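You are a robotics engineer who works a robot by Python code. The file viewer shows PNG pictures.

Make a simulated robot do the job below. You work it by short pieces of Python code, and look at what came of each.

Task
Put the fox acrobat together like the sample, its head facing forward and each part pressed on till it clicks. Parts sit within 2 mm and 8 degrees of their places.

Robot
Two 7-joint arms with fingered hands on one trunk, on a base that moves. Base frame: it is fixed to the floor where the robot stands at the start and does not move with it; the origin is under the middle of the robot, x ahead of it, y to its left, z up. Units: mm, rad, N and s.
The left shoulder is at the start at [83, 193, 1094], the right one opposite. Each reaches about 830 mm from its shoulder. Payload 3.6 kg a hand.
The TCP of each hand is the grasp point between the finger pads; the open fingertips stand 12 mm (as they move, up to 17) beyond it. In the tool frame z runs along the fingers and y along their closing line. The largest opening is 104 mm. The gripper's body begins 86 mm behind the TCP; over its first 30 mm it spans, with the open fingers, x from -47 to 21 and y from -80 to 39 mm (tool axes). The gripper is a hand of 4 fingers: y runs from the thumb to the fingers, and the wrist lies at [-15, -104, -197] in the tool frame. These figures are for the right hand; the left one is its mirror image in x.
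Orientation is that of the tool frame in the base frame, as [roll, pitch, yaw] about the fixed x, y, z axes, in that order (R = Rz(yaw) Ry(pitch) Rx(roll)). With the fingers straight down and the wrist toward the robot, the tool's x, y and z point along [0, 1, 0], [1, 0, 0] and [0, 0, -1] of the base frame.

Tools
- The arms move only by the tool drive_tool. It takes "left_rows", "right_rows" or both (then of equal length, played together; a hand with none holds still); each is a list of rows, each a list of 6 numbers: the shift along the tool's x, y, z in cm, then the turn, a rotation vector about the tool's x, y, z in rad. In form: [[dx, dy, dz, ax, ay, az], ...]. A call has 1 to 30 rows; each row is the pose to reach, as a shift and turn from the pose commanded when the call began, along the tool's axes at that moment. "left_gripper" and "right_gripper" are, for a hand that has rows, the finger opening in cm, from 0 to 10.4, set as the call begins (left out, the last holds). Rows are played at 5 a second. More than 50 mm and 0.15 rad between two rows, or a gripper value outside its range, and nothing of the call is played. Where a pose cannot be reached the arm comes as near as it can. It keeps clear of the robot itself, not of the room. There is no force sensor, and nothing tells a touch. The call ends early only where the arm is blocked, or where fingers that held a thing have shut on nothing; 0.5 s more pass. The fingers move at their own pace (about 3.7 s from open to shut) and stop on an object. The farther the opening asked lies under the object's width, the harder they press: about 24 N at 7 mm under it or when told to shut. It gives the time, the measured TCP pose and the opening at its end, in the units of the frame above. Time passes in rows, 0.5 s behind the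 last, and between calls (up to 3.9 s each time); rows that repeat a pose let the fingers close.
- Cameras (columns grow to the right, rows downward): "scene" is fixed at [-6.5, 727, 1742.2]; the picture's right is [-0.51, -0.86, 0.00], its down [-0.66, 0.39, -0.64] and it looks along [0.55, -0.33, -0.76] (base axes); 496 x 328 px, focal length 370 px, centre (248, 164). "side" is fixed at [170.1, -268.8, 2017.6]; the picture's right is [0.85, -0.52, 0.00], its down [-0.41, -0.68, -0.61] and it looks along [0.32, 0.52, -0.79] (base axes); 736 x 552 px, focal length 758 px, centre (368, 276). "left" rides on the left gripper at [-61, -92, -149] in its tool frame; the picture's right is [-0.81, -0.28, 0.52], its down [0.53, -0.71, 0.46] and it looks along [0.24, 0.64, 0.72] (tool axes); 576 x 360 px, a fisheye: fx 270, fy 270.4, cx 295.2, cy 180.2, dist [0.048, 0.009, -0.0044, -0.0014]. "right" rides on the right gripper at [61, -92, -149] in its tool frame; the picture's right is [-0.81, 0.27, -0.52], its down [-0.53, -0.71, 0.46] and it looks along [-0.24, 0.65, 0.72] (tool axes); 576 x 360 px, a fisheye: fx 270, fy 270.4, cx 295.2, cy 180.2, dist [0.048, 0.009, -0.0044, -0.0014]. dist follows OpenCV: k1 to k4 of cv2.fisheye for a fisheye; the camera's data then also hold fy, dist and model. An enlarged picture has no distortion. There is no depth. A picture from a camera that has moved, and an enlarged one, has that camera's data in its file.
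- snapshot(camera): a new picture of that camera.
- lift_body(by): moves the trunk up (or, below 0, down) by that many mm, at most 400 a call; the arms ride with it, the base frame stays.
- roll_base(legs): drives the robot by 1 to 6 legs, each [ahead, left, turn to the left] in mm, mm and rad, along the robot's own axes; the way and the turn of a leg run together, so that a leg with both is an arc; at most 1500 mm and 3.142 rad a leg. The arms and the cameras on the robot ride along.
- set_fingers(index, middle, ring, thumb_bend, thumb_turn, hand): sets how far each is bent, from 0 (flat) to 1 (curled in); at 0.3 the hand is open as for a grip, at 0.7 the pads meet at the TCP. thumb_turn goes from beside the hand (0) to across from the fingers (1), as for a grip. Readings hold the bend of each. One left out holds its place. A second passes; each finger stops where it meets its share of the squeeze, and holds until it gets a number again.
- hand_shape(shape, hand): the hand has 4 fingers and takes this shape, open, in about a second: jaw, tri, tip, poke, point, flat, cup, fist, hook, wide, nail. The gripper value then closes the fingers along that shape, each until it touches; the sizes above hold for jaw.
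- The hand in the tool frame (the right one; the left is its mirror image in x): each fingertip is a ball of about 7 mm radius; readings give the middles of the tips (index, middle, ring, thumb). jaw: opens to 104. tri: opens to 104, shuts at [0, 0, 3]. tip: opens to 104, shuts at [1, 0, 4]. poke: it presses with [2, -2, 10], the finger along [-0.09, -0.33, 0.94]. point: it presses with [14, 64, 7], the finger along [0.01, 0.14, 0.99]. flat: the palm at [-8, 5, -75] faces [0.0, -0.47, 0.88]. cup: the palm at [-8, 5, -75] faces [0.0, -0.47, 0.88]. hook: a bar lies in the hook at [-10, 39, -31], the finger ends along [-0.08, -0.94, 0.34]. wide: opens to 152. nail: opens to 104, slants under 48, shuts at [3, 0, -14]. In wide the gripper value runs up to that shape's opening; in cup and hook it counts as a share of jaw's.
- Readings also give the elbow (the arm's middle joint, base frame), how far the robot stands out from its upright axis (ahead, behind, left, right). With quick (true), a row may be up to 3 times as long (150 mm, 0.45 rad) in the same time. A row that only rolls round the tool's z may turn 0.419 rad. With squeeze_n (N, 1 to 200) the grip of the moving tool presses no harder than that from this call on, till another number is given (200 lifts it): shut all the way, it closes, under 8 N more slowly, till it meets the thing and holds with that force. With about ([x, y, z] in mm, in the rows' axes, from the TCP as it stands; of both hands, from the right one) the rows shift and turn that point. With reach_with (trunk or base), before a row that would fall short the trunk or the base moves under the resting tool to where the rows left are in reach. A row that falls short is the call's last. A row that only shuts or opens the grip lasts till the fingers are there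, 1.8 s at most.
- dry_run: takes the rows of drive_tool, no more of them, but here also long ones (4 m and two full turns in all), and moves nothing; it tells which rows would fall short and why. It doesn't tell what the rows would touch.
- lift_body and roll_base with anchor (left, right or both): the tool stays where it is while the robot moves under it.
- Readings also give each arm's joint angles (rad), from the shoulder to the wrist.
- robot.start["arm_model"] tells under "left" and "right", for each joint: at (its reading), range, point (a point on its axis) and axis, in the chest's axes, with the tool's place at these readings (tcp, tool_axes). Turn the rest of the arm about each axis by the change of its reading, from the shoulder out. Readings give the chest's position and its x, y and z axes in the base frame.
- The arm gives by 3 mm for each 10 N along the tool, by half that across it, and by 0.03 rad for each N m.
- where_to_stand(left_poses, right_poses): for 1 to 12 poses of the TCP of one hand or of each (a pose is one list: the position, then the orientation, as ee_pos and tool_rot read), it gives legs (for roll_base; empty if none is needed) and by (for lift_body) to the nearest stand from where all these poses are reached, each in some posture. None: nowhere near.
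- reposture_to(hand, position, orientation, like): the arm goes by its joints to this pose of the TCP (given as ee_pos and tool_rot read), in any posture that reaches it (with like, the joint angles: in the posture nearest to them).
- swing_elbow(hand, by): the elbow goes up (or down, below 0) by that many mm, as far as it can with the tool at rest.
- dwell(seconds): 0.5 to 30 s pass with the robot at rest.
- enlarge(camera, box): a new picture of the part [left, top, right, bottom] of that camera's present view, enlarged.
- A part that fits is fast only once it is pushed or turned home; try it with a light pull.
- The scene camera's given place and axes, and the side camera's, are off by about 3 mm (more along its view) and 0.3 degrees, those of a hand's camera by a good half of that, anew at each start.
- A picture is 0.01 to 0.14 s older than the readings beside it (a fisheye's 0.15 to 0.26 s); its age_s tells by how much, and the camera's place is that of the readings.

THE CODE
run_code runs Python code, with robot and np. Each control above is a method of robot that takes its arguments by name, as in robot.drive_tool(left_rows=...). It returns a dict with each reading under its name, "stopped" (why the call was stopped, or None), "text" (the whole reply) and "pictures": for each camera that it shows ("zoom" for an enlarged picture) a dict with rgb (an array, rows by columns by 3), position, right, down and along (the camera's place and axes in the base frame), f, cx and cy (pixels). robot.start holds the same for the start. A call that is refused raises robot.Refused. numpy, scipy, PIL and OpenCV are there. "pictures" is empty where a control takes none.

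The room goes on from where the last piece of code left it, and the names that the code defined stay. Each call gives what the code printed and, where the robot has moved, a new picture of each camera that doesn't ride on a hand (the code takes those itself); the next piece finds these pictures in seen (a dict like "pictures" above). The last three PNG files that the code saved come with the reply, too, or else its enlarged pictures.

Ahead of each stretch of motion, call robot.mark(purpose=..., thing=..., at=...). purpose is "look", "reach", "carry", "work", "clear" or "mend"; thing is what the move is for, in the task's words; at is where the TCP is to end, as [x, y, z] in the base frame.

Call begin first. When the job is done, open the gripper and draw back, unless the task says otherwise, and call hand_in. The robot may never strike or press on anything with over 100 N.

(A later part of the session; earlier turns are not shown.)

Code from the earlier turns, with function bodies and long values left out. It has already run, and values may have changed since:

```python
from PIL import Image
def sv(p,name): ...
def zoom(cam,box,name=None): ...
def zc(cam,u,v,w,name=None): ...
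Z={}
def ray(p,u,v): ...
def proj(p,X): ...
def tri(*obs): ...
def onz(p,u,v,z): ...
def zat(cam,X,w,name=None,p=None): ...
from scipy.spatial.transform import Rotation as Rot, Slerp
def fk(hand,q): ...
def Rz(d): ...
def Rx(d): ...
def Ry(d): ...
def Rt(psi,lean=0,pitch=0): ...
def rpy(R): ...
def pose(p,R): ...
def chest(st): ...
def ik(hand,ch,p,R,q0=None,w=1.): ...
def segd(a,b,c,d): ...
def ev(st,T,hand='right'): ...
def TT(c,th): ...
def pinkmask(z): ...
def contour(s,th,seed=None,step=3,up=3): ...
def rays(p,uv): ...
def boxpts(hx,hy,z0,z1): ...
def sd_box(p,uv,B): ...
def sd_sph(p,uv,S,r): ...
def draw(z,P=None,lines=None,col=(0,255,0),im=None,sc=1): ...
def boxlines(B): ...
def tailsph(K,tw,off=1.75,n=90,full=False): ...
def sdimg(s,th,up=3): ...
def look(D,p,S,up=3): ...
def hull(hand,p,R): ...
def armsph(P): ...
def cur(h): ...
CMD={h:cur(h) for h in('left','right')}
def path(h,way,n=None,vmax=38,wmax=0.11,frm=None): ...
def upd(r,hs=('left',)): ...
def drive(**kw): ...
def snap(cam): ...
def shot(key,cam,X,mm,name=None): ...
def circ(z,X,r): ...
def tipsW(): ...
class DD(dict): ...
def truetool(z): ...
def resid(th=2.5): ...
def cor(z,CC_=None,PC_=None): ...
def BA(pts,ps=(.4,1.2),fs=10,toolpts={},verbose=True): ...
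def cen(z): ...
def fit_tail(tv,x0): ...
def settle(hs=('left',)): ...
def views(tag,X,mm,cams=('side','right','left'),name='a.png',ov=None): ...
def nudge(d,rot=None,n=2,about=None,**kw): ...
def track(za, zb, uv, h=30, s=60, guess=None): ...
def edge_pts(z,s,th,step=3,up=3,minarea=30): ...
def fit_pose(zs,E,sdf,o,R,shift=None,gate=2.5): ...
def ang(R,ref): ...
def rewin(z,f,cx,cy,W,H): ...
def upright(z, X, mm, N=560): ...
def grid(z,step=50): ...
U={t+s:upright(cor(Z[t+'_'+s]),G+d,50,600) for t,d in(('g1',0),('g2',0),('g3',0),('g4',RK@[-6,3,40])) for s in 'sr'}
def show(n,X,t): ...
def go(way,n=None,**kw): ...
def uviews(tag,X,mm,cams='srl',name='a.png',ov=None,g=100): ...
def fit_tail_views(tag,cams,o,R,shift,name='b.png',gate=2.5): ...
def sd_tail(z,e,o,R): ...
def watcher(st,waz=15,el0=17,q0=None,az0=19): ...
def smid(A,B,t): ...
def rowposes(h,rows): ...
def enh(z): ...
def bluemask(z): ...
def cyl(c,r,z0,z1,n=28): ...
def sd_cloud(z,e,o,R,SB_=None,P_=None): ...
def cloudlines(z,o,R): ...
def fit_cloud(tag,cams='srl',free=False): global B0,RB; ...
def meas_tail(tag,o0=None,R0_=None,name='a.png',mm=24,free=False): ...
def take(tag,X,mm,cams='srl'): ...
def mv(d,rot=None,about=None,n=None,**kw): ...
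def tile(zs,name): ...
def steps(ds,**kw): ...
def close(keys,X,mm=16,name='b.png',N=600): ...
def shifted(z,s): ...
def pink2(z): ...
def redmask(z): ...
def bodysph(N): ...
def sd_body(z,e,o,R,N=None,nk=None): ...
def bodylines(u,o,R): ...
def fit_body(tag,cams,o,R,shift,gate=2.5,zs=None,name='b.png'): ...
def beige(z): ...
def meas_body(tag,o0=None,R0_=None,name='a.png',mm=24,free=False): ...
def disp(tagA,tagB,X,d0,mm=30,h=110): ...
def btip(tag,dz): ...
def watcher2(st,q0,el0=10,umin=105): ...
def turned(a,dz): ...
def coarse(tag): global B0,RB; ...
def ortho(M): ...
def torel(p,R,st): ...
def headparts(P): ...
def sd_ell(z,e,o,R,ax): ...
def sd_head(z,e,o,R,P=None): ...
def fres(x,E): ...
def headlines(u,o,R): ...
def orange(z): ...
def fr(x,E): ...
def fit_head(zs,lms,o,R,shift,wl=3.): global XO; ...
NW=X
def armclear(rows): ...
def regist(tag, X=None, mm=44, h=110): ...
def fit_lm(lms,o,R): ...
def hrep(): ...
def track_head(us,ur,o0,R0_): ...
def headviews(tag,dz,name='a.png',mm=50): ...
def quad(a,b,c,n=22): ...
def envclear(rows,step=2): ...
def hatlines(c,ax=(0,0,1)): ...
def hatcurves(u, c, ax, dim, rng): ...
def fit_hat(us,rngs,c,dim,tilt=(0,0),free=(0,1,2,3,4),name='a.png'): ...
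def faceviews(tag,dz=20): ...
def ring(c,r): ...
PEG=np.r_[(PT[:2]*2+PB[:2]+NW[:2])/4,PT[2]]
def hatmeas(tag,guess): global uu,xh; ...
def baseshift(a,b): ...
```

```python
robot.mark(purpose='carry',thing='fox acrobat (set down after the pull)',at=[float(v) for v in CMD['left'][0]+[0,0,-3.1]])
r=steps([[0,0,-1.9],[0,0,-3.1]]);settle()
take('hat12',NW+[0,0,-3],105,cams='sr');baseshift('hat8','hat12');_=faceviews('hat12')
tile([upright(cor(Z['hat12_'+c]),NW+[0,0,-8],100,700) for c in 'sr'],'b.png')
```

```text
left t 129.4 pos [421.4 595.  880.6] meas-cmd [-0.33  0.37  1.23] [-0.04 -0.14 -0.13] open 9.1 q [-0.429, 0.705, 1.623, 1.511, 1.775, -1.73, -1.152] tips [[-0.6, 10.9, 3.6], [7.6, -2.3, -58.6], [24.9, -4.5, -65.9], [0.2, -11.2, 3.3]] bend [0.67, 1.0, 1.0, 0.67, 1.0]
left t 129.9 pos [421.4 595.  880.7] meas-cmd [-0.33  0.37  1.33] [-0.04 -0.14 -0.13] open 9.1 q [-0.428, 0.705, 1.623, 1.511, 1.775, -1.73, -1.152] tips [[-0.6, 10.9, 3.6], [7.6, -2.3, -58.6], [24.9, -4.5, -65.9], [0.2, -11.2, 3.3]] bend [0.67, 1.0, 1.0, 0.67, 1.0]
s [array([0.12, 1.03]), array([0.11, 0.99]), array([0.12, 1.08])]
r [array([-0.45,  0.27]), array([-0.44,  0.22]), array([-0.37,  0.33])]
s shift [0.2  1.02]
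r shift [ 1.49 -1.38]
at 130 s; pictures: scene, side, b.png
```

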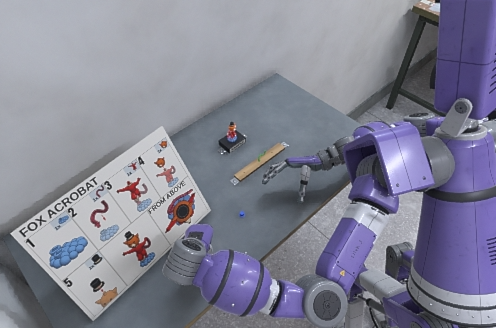

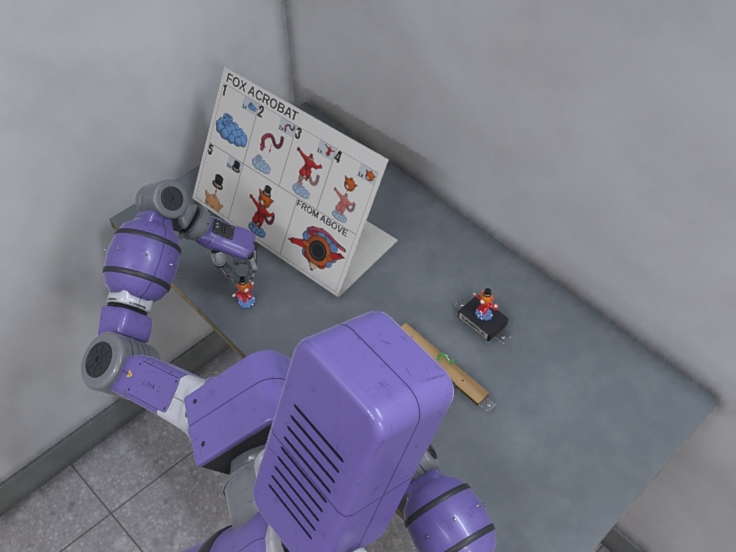

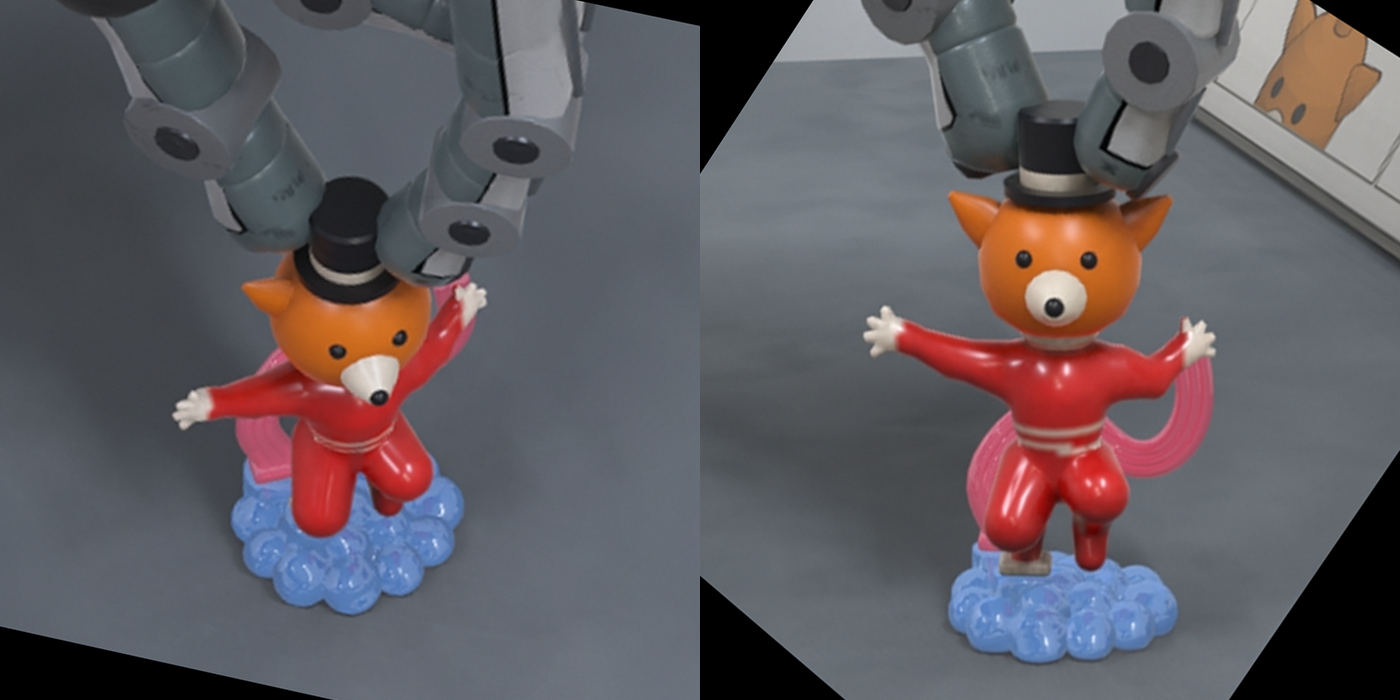

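```python
p0,R0_=CMD['left'];pe=np.array([440,500,985.])
robot.mark(purpose='clear',thing='fox acrobat',at=[float(v) for v in pe])
r=drive(left_rows=[[0,0,0,0,0,0]],left_gripper=3.0);settle()
take('hat13',NW+[0,0,-3],115,cams='sr');baseshift('hat12','hat13')
tile([upright(cor(Z['hat13_'+c]),NW+[0,0,-8],105,700) for c in 'sr'],'b.png')
way=[(p0+[0,0,40],R0_),(p0+[4,-25,80],R0_),(pe,Rt(-28))]
rows=path('left',way,frm=CMD['left']);print(len(rows));envclear(rows);mc=armclear(rows)
print(robot.dry_run(left_rows=rows)['text'][:200])
```

```text
left t 131.5 pos [421.4 595.  880.8] meas-cmd [-0.33  0.37  1.43] [-0.04 -0.14 -0.13] open 28.8 q [-0.429, 0.705, 1.623, 1.511, 1.775, -1.73, -1.152] tips [[-0.4, 21.7, 3.6], [9.0, -5.5, -48.7], [25.3, -7.0, -55.1], [-0.5, -23.1, 3.0]] bend [0.58, 0.94, 0.95, 0.59, 1.0]
left t 132.0 pos [421.4 595.  880.8] meas-cmd [-0.33  0.37  1.43] [-0.04 -0.14 -0.13] open 29.0 q [-0.429, 0.705, 1.623, 1.511, 1.775, -1.73, -1.152] tips [[-0.4, 21.7, 3.6], [9.3, -3.7, -48.3], [25.3, -7.0, -55.1], [-0.5, -23.1, 3.0]] bend [0.57, 0.93, 0.95, 0.59, 1.0]
s [array([-0.23,  0.3 ]), array([-0.23,  0.32]), array([-0.25,  0.26])]
r [array([-0.15,  0.52]), array([-0.08,  0.57]), array([-0.11,  0.44])]
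7
[[422. 595. 889.  83. 343.   0.  42.]
 [423. 585. 944. 112. 343.   0.  36.]
 [432. 537. 978. 133. 318.   0.  36.]
 [440. 500. 985. 139. 296.   0.  39.]]
[-0.69  0.68  1.87  1.96  1.97 -1.62 -0.65]
[90. 90. 90. 90.]
every row is in reach
left fingertips at the last pose, as now bent (base frame): [[459.0, 490.0, 981.0], [441.0, 510.0, 1033.0], [446.0, 525.0, 1040.0], [420.0, 511.0, 982.0]]
at 132 s; pictures: scene, side, b.png
```

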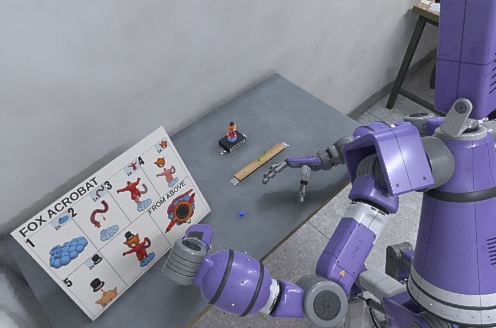

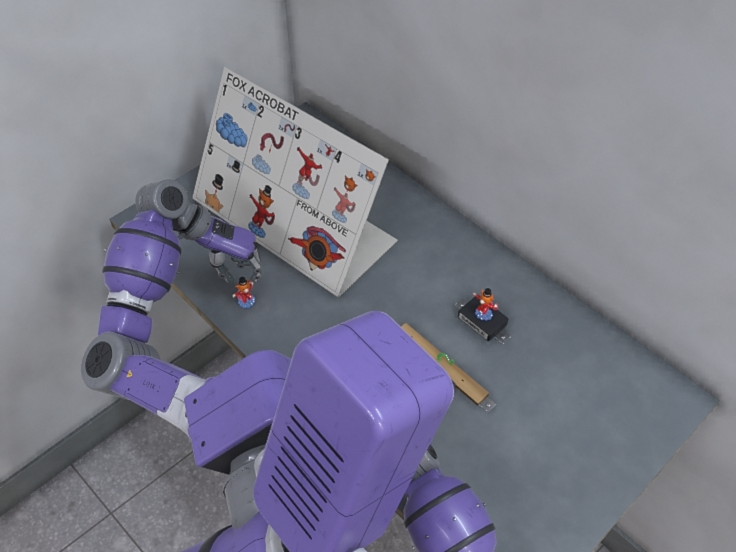

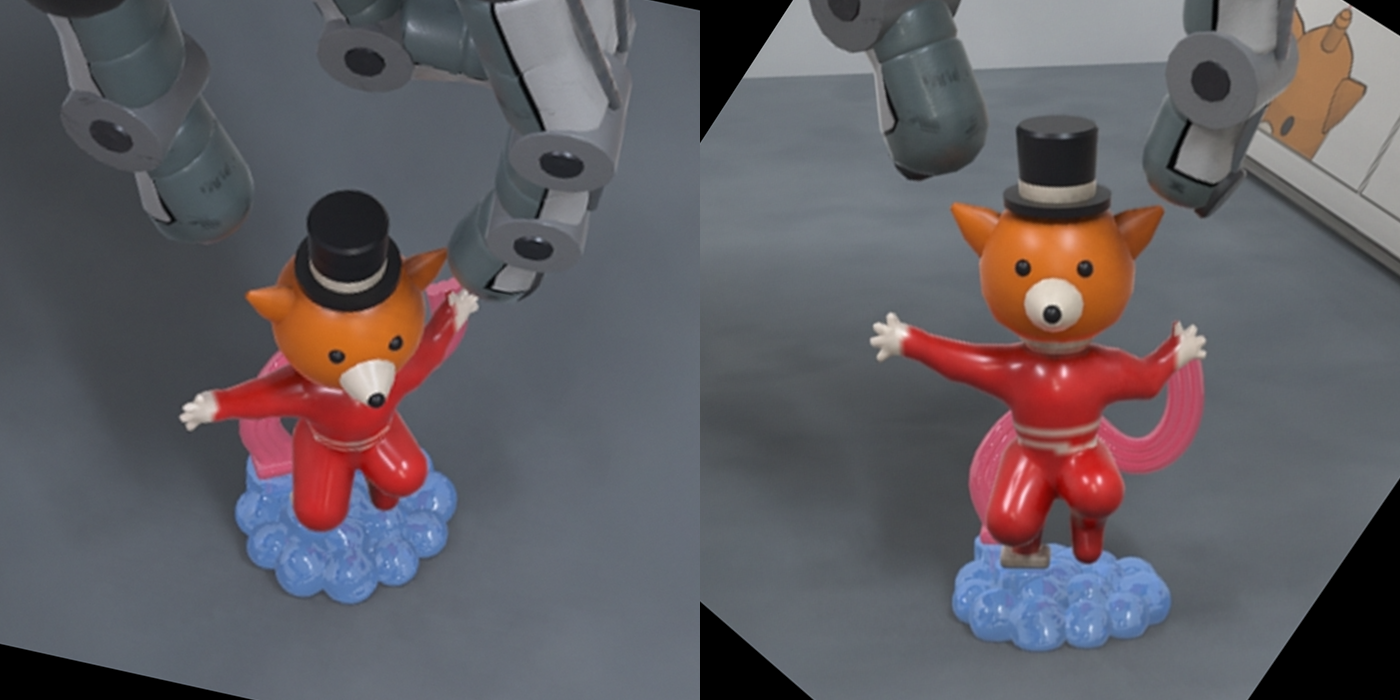

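```python
pe=np.array([420,570,1010.])
way=[(p0+[0,0,45],R0_),(pe,R0_)]
rows=path('left',way,n=7,frm=CMD['left']);envclear(rows)
t=robot.dry_run(left_rows=rows)['text'];print(t[:200])
if t.startswith('every row'):
    robot.mark(purpose='clear',thing='fox acrobat',at=[float(v) for v in pe])
    r=drive(left_rows=rows,left_gripper=8.0);print(r['stopped']);settle()
    uviews('fin',NW+[0,0,-12],90,cams='src',name='a.png',g=100)
    SC=np.array([786,316,865.])
    uviews('sam',SC,90,cams='src',name='b.png',g=100)
```

```text
[[ 422.  595.  887.   82.  343.    0.   43.]
 [ 422.  594.  933.  106.  348.    0.   36.]
 [ 421.  582.  983.  135.  354.    0.   30.]
 [ 420.  570. 1010.  153.  357.    0.   27.]]
[-0.81  0.76  1.95  1.58  2.07 -1.74 -0.94]
every row is in reach
left fingertips at the last pose, as now bent (base frame): [[439.0, 558.0, 1007.0], [420.0, 582.0, 1057.0], [426.0, 597.0, 1064.0], [401.0, 582.0, 1006.0]]
left t 134.0 pos [ 418.6  569.5 1009.1] meas-cmd [-1.4 -0.5 -0.9] [-0.04 -0.14 -0.13] open 82.0 q [-0.747, 0.778, 1.96, 1.58, 2.028, -1.787, -0.929] tips [[0.2, 47.4, 4.0], [9.2, -3.9, -47.2], [25.3, -7.0, -55.1], [-0.2, -47.7, 3.1]] bend [0.39, 0.93, 0.95, 0.39, 0.99]
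None
left t 134.5 pos [ 418.6  569.5 1009. ] meas-cmd [-1.4 -0.5 -1. ] [-0.04 -0.14 -0.13] open 82.0 q [-0.747, 0.778, 1.96, 1.578, 2.028, -1.787, -0.929] tips [[0.2, 47.4, 4.0], [9.2, -3.9, -47.2], [25.3, -7.0, -55.1], [-0.2, -47.7, 3.1]] bend [0.39, 0.93, 0.95, 0.39, 0.99]
at 135 s; pictures: scene, side, a.png, b.png
```

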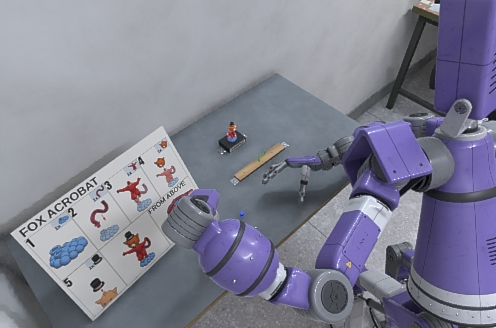

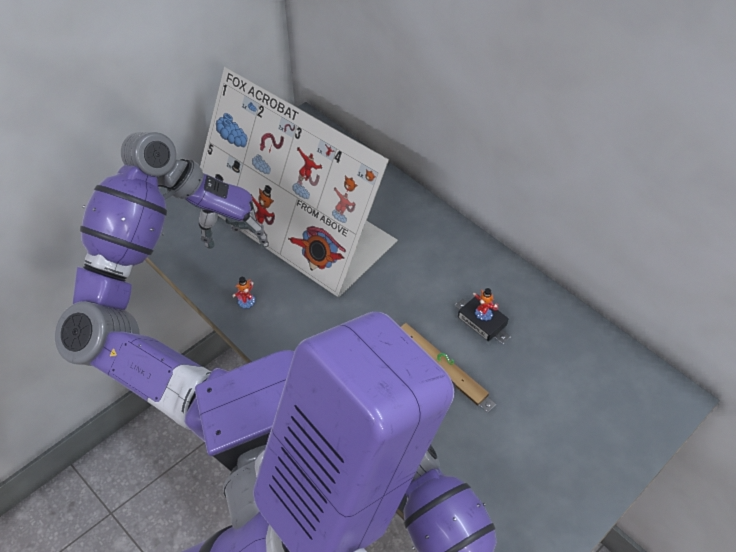

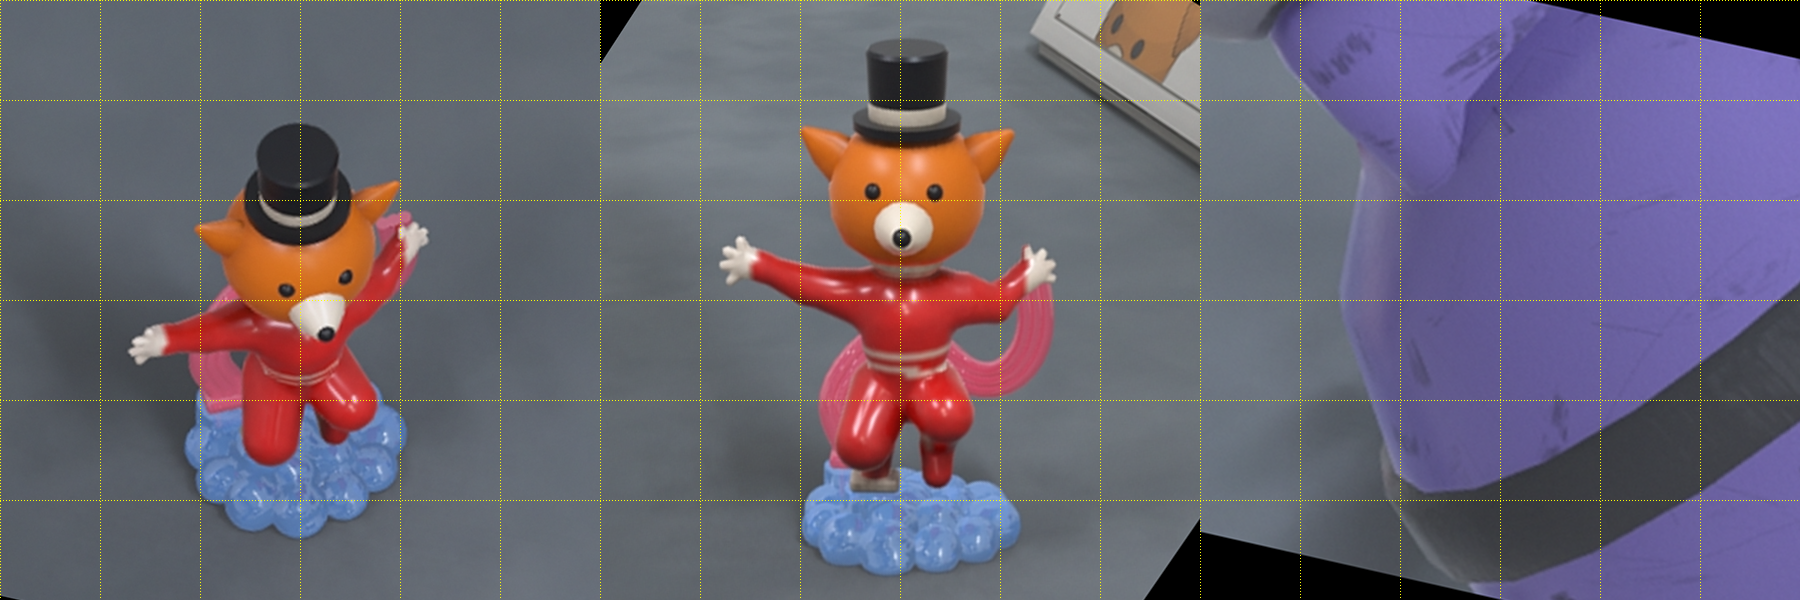

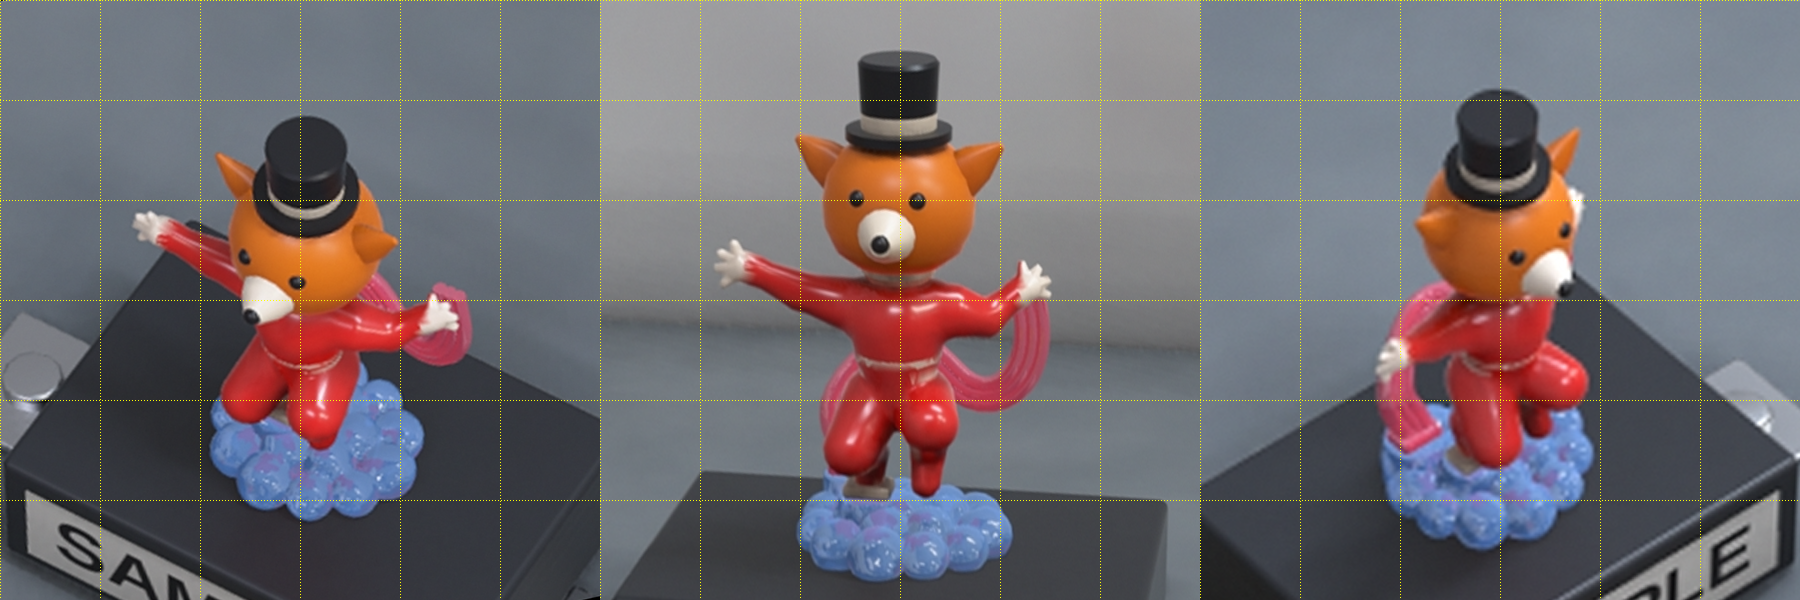

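```python
A=dict(hat=((298,155),(307,49)),earL=((197,231),(203,129)),earR=((398,183),(413,131)),eyeL=((287,290),(272,191)),eyeR=((346,277),(335,192)),nose=((326,334),(301,238)),handL=((152,342),(141,263)),handR=((412,243),(438,270)),kneeL=((269,440),(263,443)))
Bm=dict(hat=((306,148),(298,59)),earL=((218,155),(197,137)),earR=((396,241),(401,146)),eyeL=((244,257),(256,198)),eyeR=((297,283),(317,201)),nose=((250,317),(280,244)),handL=((153,226),(135,266)),handR=((436,315),(433,284)),kneeL=((246,397),(249,447)))
PA=np.array([tri((U['fins'],*a),(U['finr'],*b))[0] for a,b in A.values()]);PS=np.array([tri((U['sams'],*a),(U['samr'],*b))[0] for a,b in Bm.values()])
Rr,_=Rot.align_vectors(PA-PA.mean(0),PS-PS.mean(0));print(Rr.as_rotvec(degrees=True))
for k,e in zip(A,PA-PA.mean(0)-Rr.apply(PS-PS.mean(0))): print(k,e)
az=lambda v:np.degrees(np.arctan2(v[1],v[0]))
for P in(PA,PS): print('ears vs hands',az(P[2]-P[1])-az(P[7]-P[6]),'nose vs hands',(az(P[5]-(P[1]+P[2])/2)-az(P[7]-P[6])+180)%360-180,'hat over ears',P[0,2]-P[1:3,2].mean(),'ears over hands',P[1:3,2].mean()-P[6:8,2].mean())
tile([upright(cor(Z['fin_r']),NW+[0,0,-12],90,900),upright(cor(Z['sam_r']),SC+[0,0,-1],90,900)],'a.png')
z=robot.enlarge(camera='scene',box=[0,115,220,328])['pictures']['zoom'];Image.fromarray(z['rgb']).save('b.png')
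```

```text
[ 0.55 -0.41 77.13]
hat [-0.03  0.24  0.02]
earL [-0.1  -0.32  0.14]
earR [ 0.1  -0.17  0.44]
eyeL [0.   0.23 0.08]
eyeR [-0.    0.11  0.18]
nose [-0.12  0.39 -0.04]
handL [ 0.27 -0.38  0.05]
handR [ 0.06 -0.36 -0.25]
kneeL [-0.18  0.24 -0.62]
ears vs hands -12.441118900218695 nose vs hands -103.45915484369806 hat over ears 12.184104411023554 ears over hands 21.28575381036603
ears vs hands -12.588372155045704 nose vs hands -102.82662385440427 hat over ears 12.460446932372292 ears over hands 20.907785280919825
at 135 s; pictures: a.png, b.png
```

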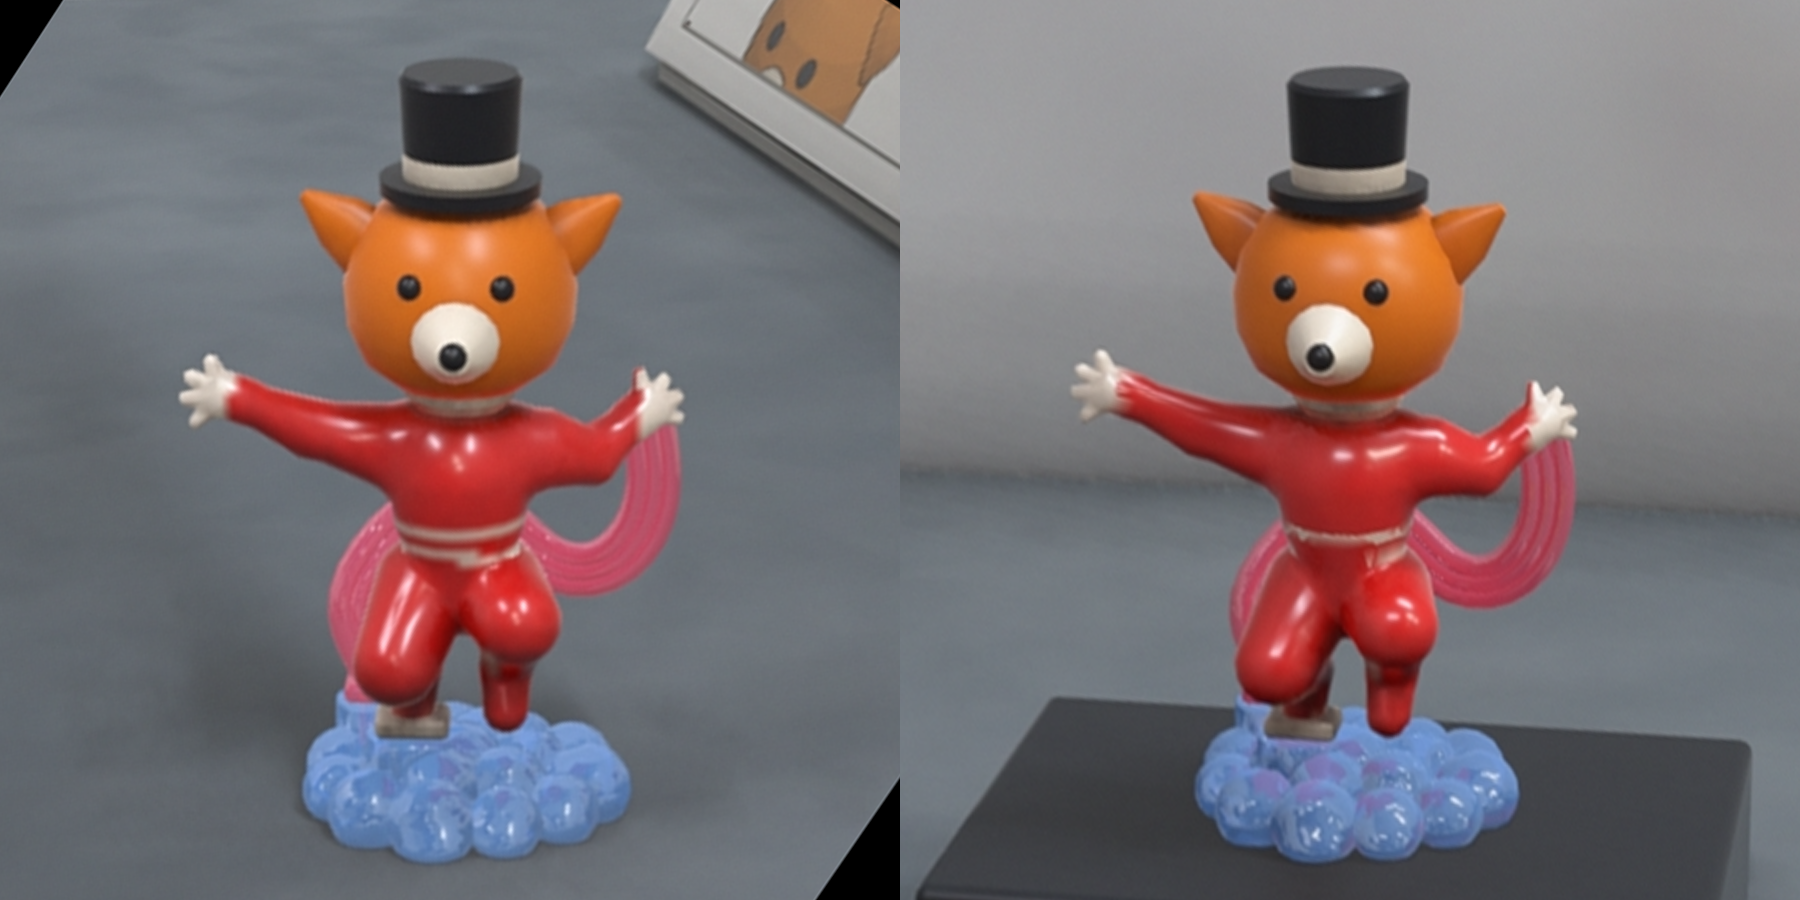

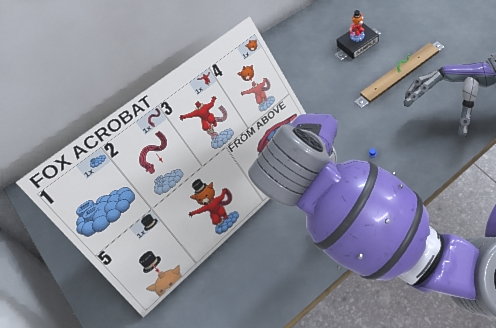

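Request:
hand_in()

```text
Handed in.
```

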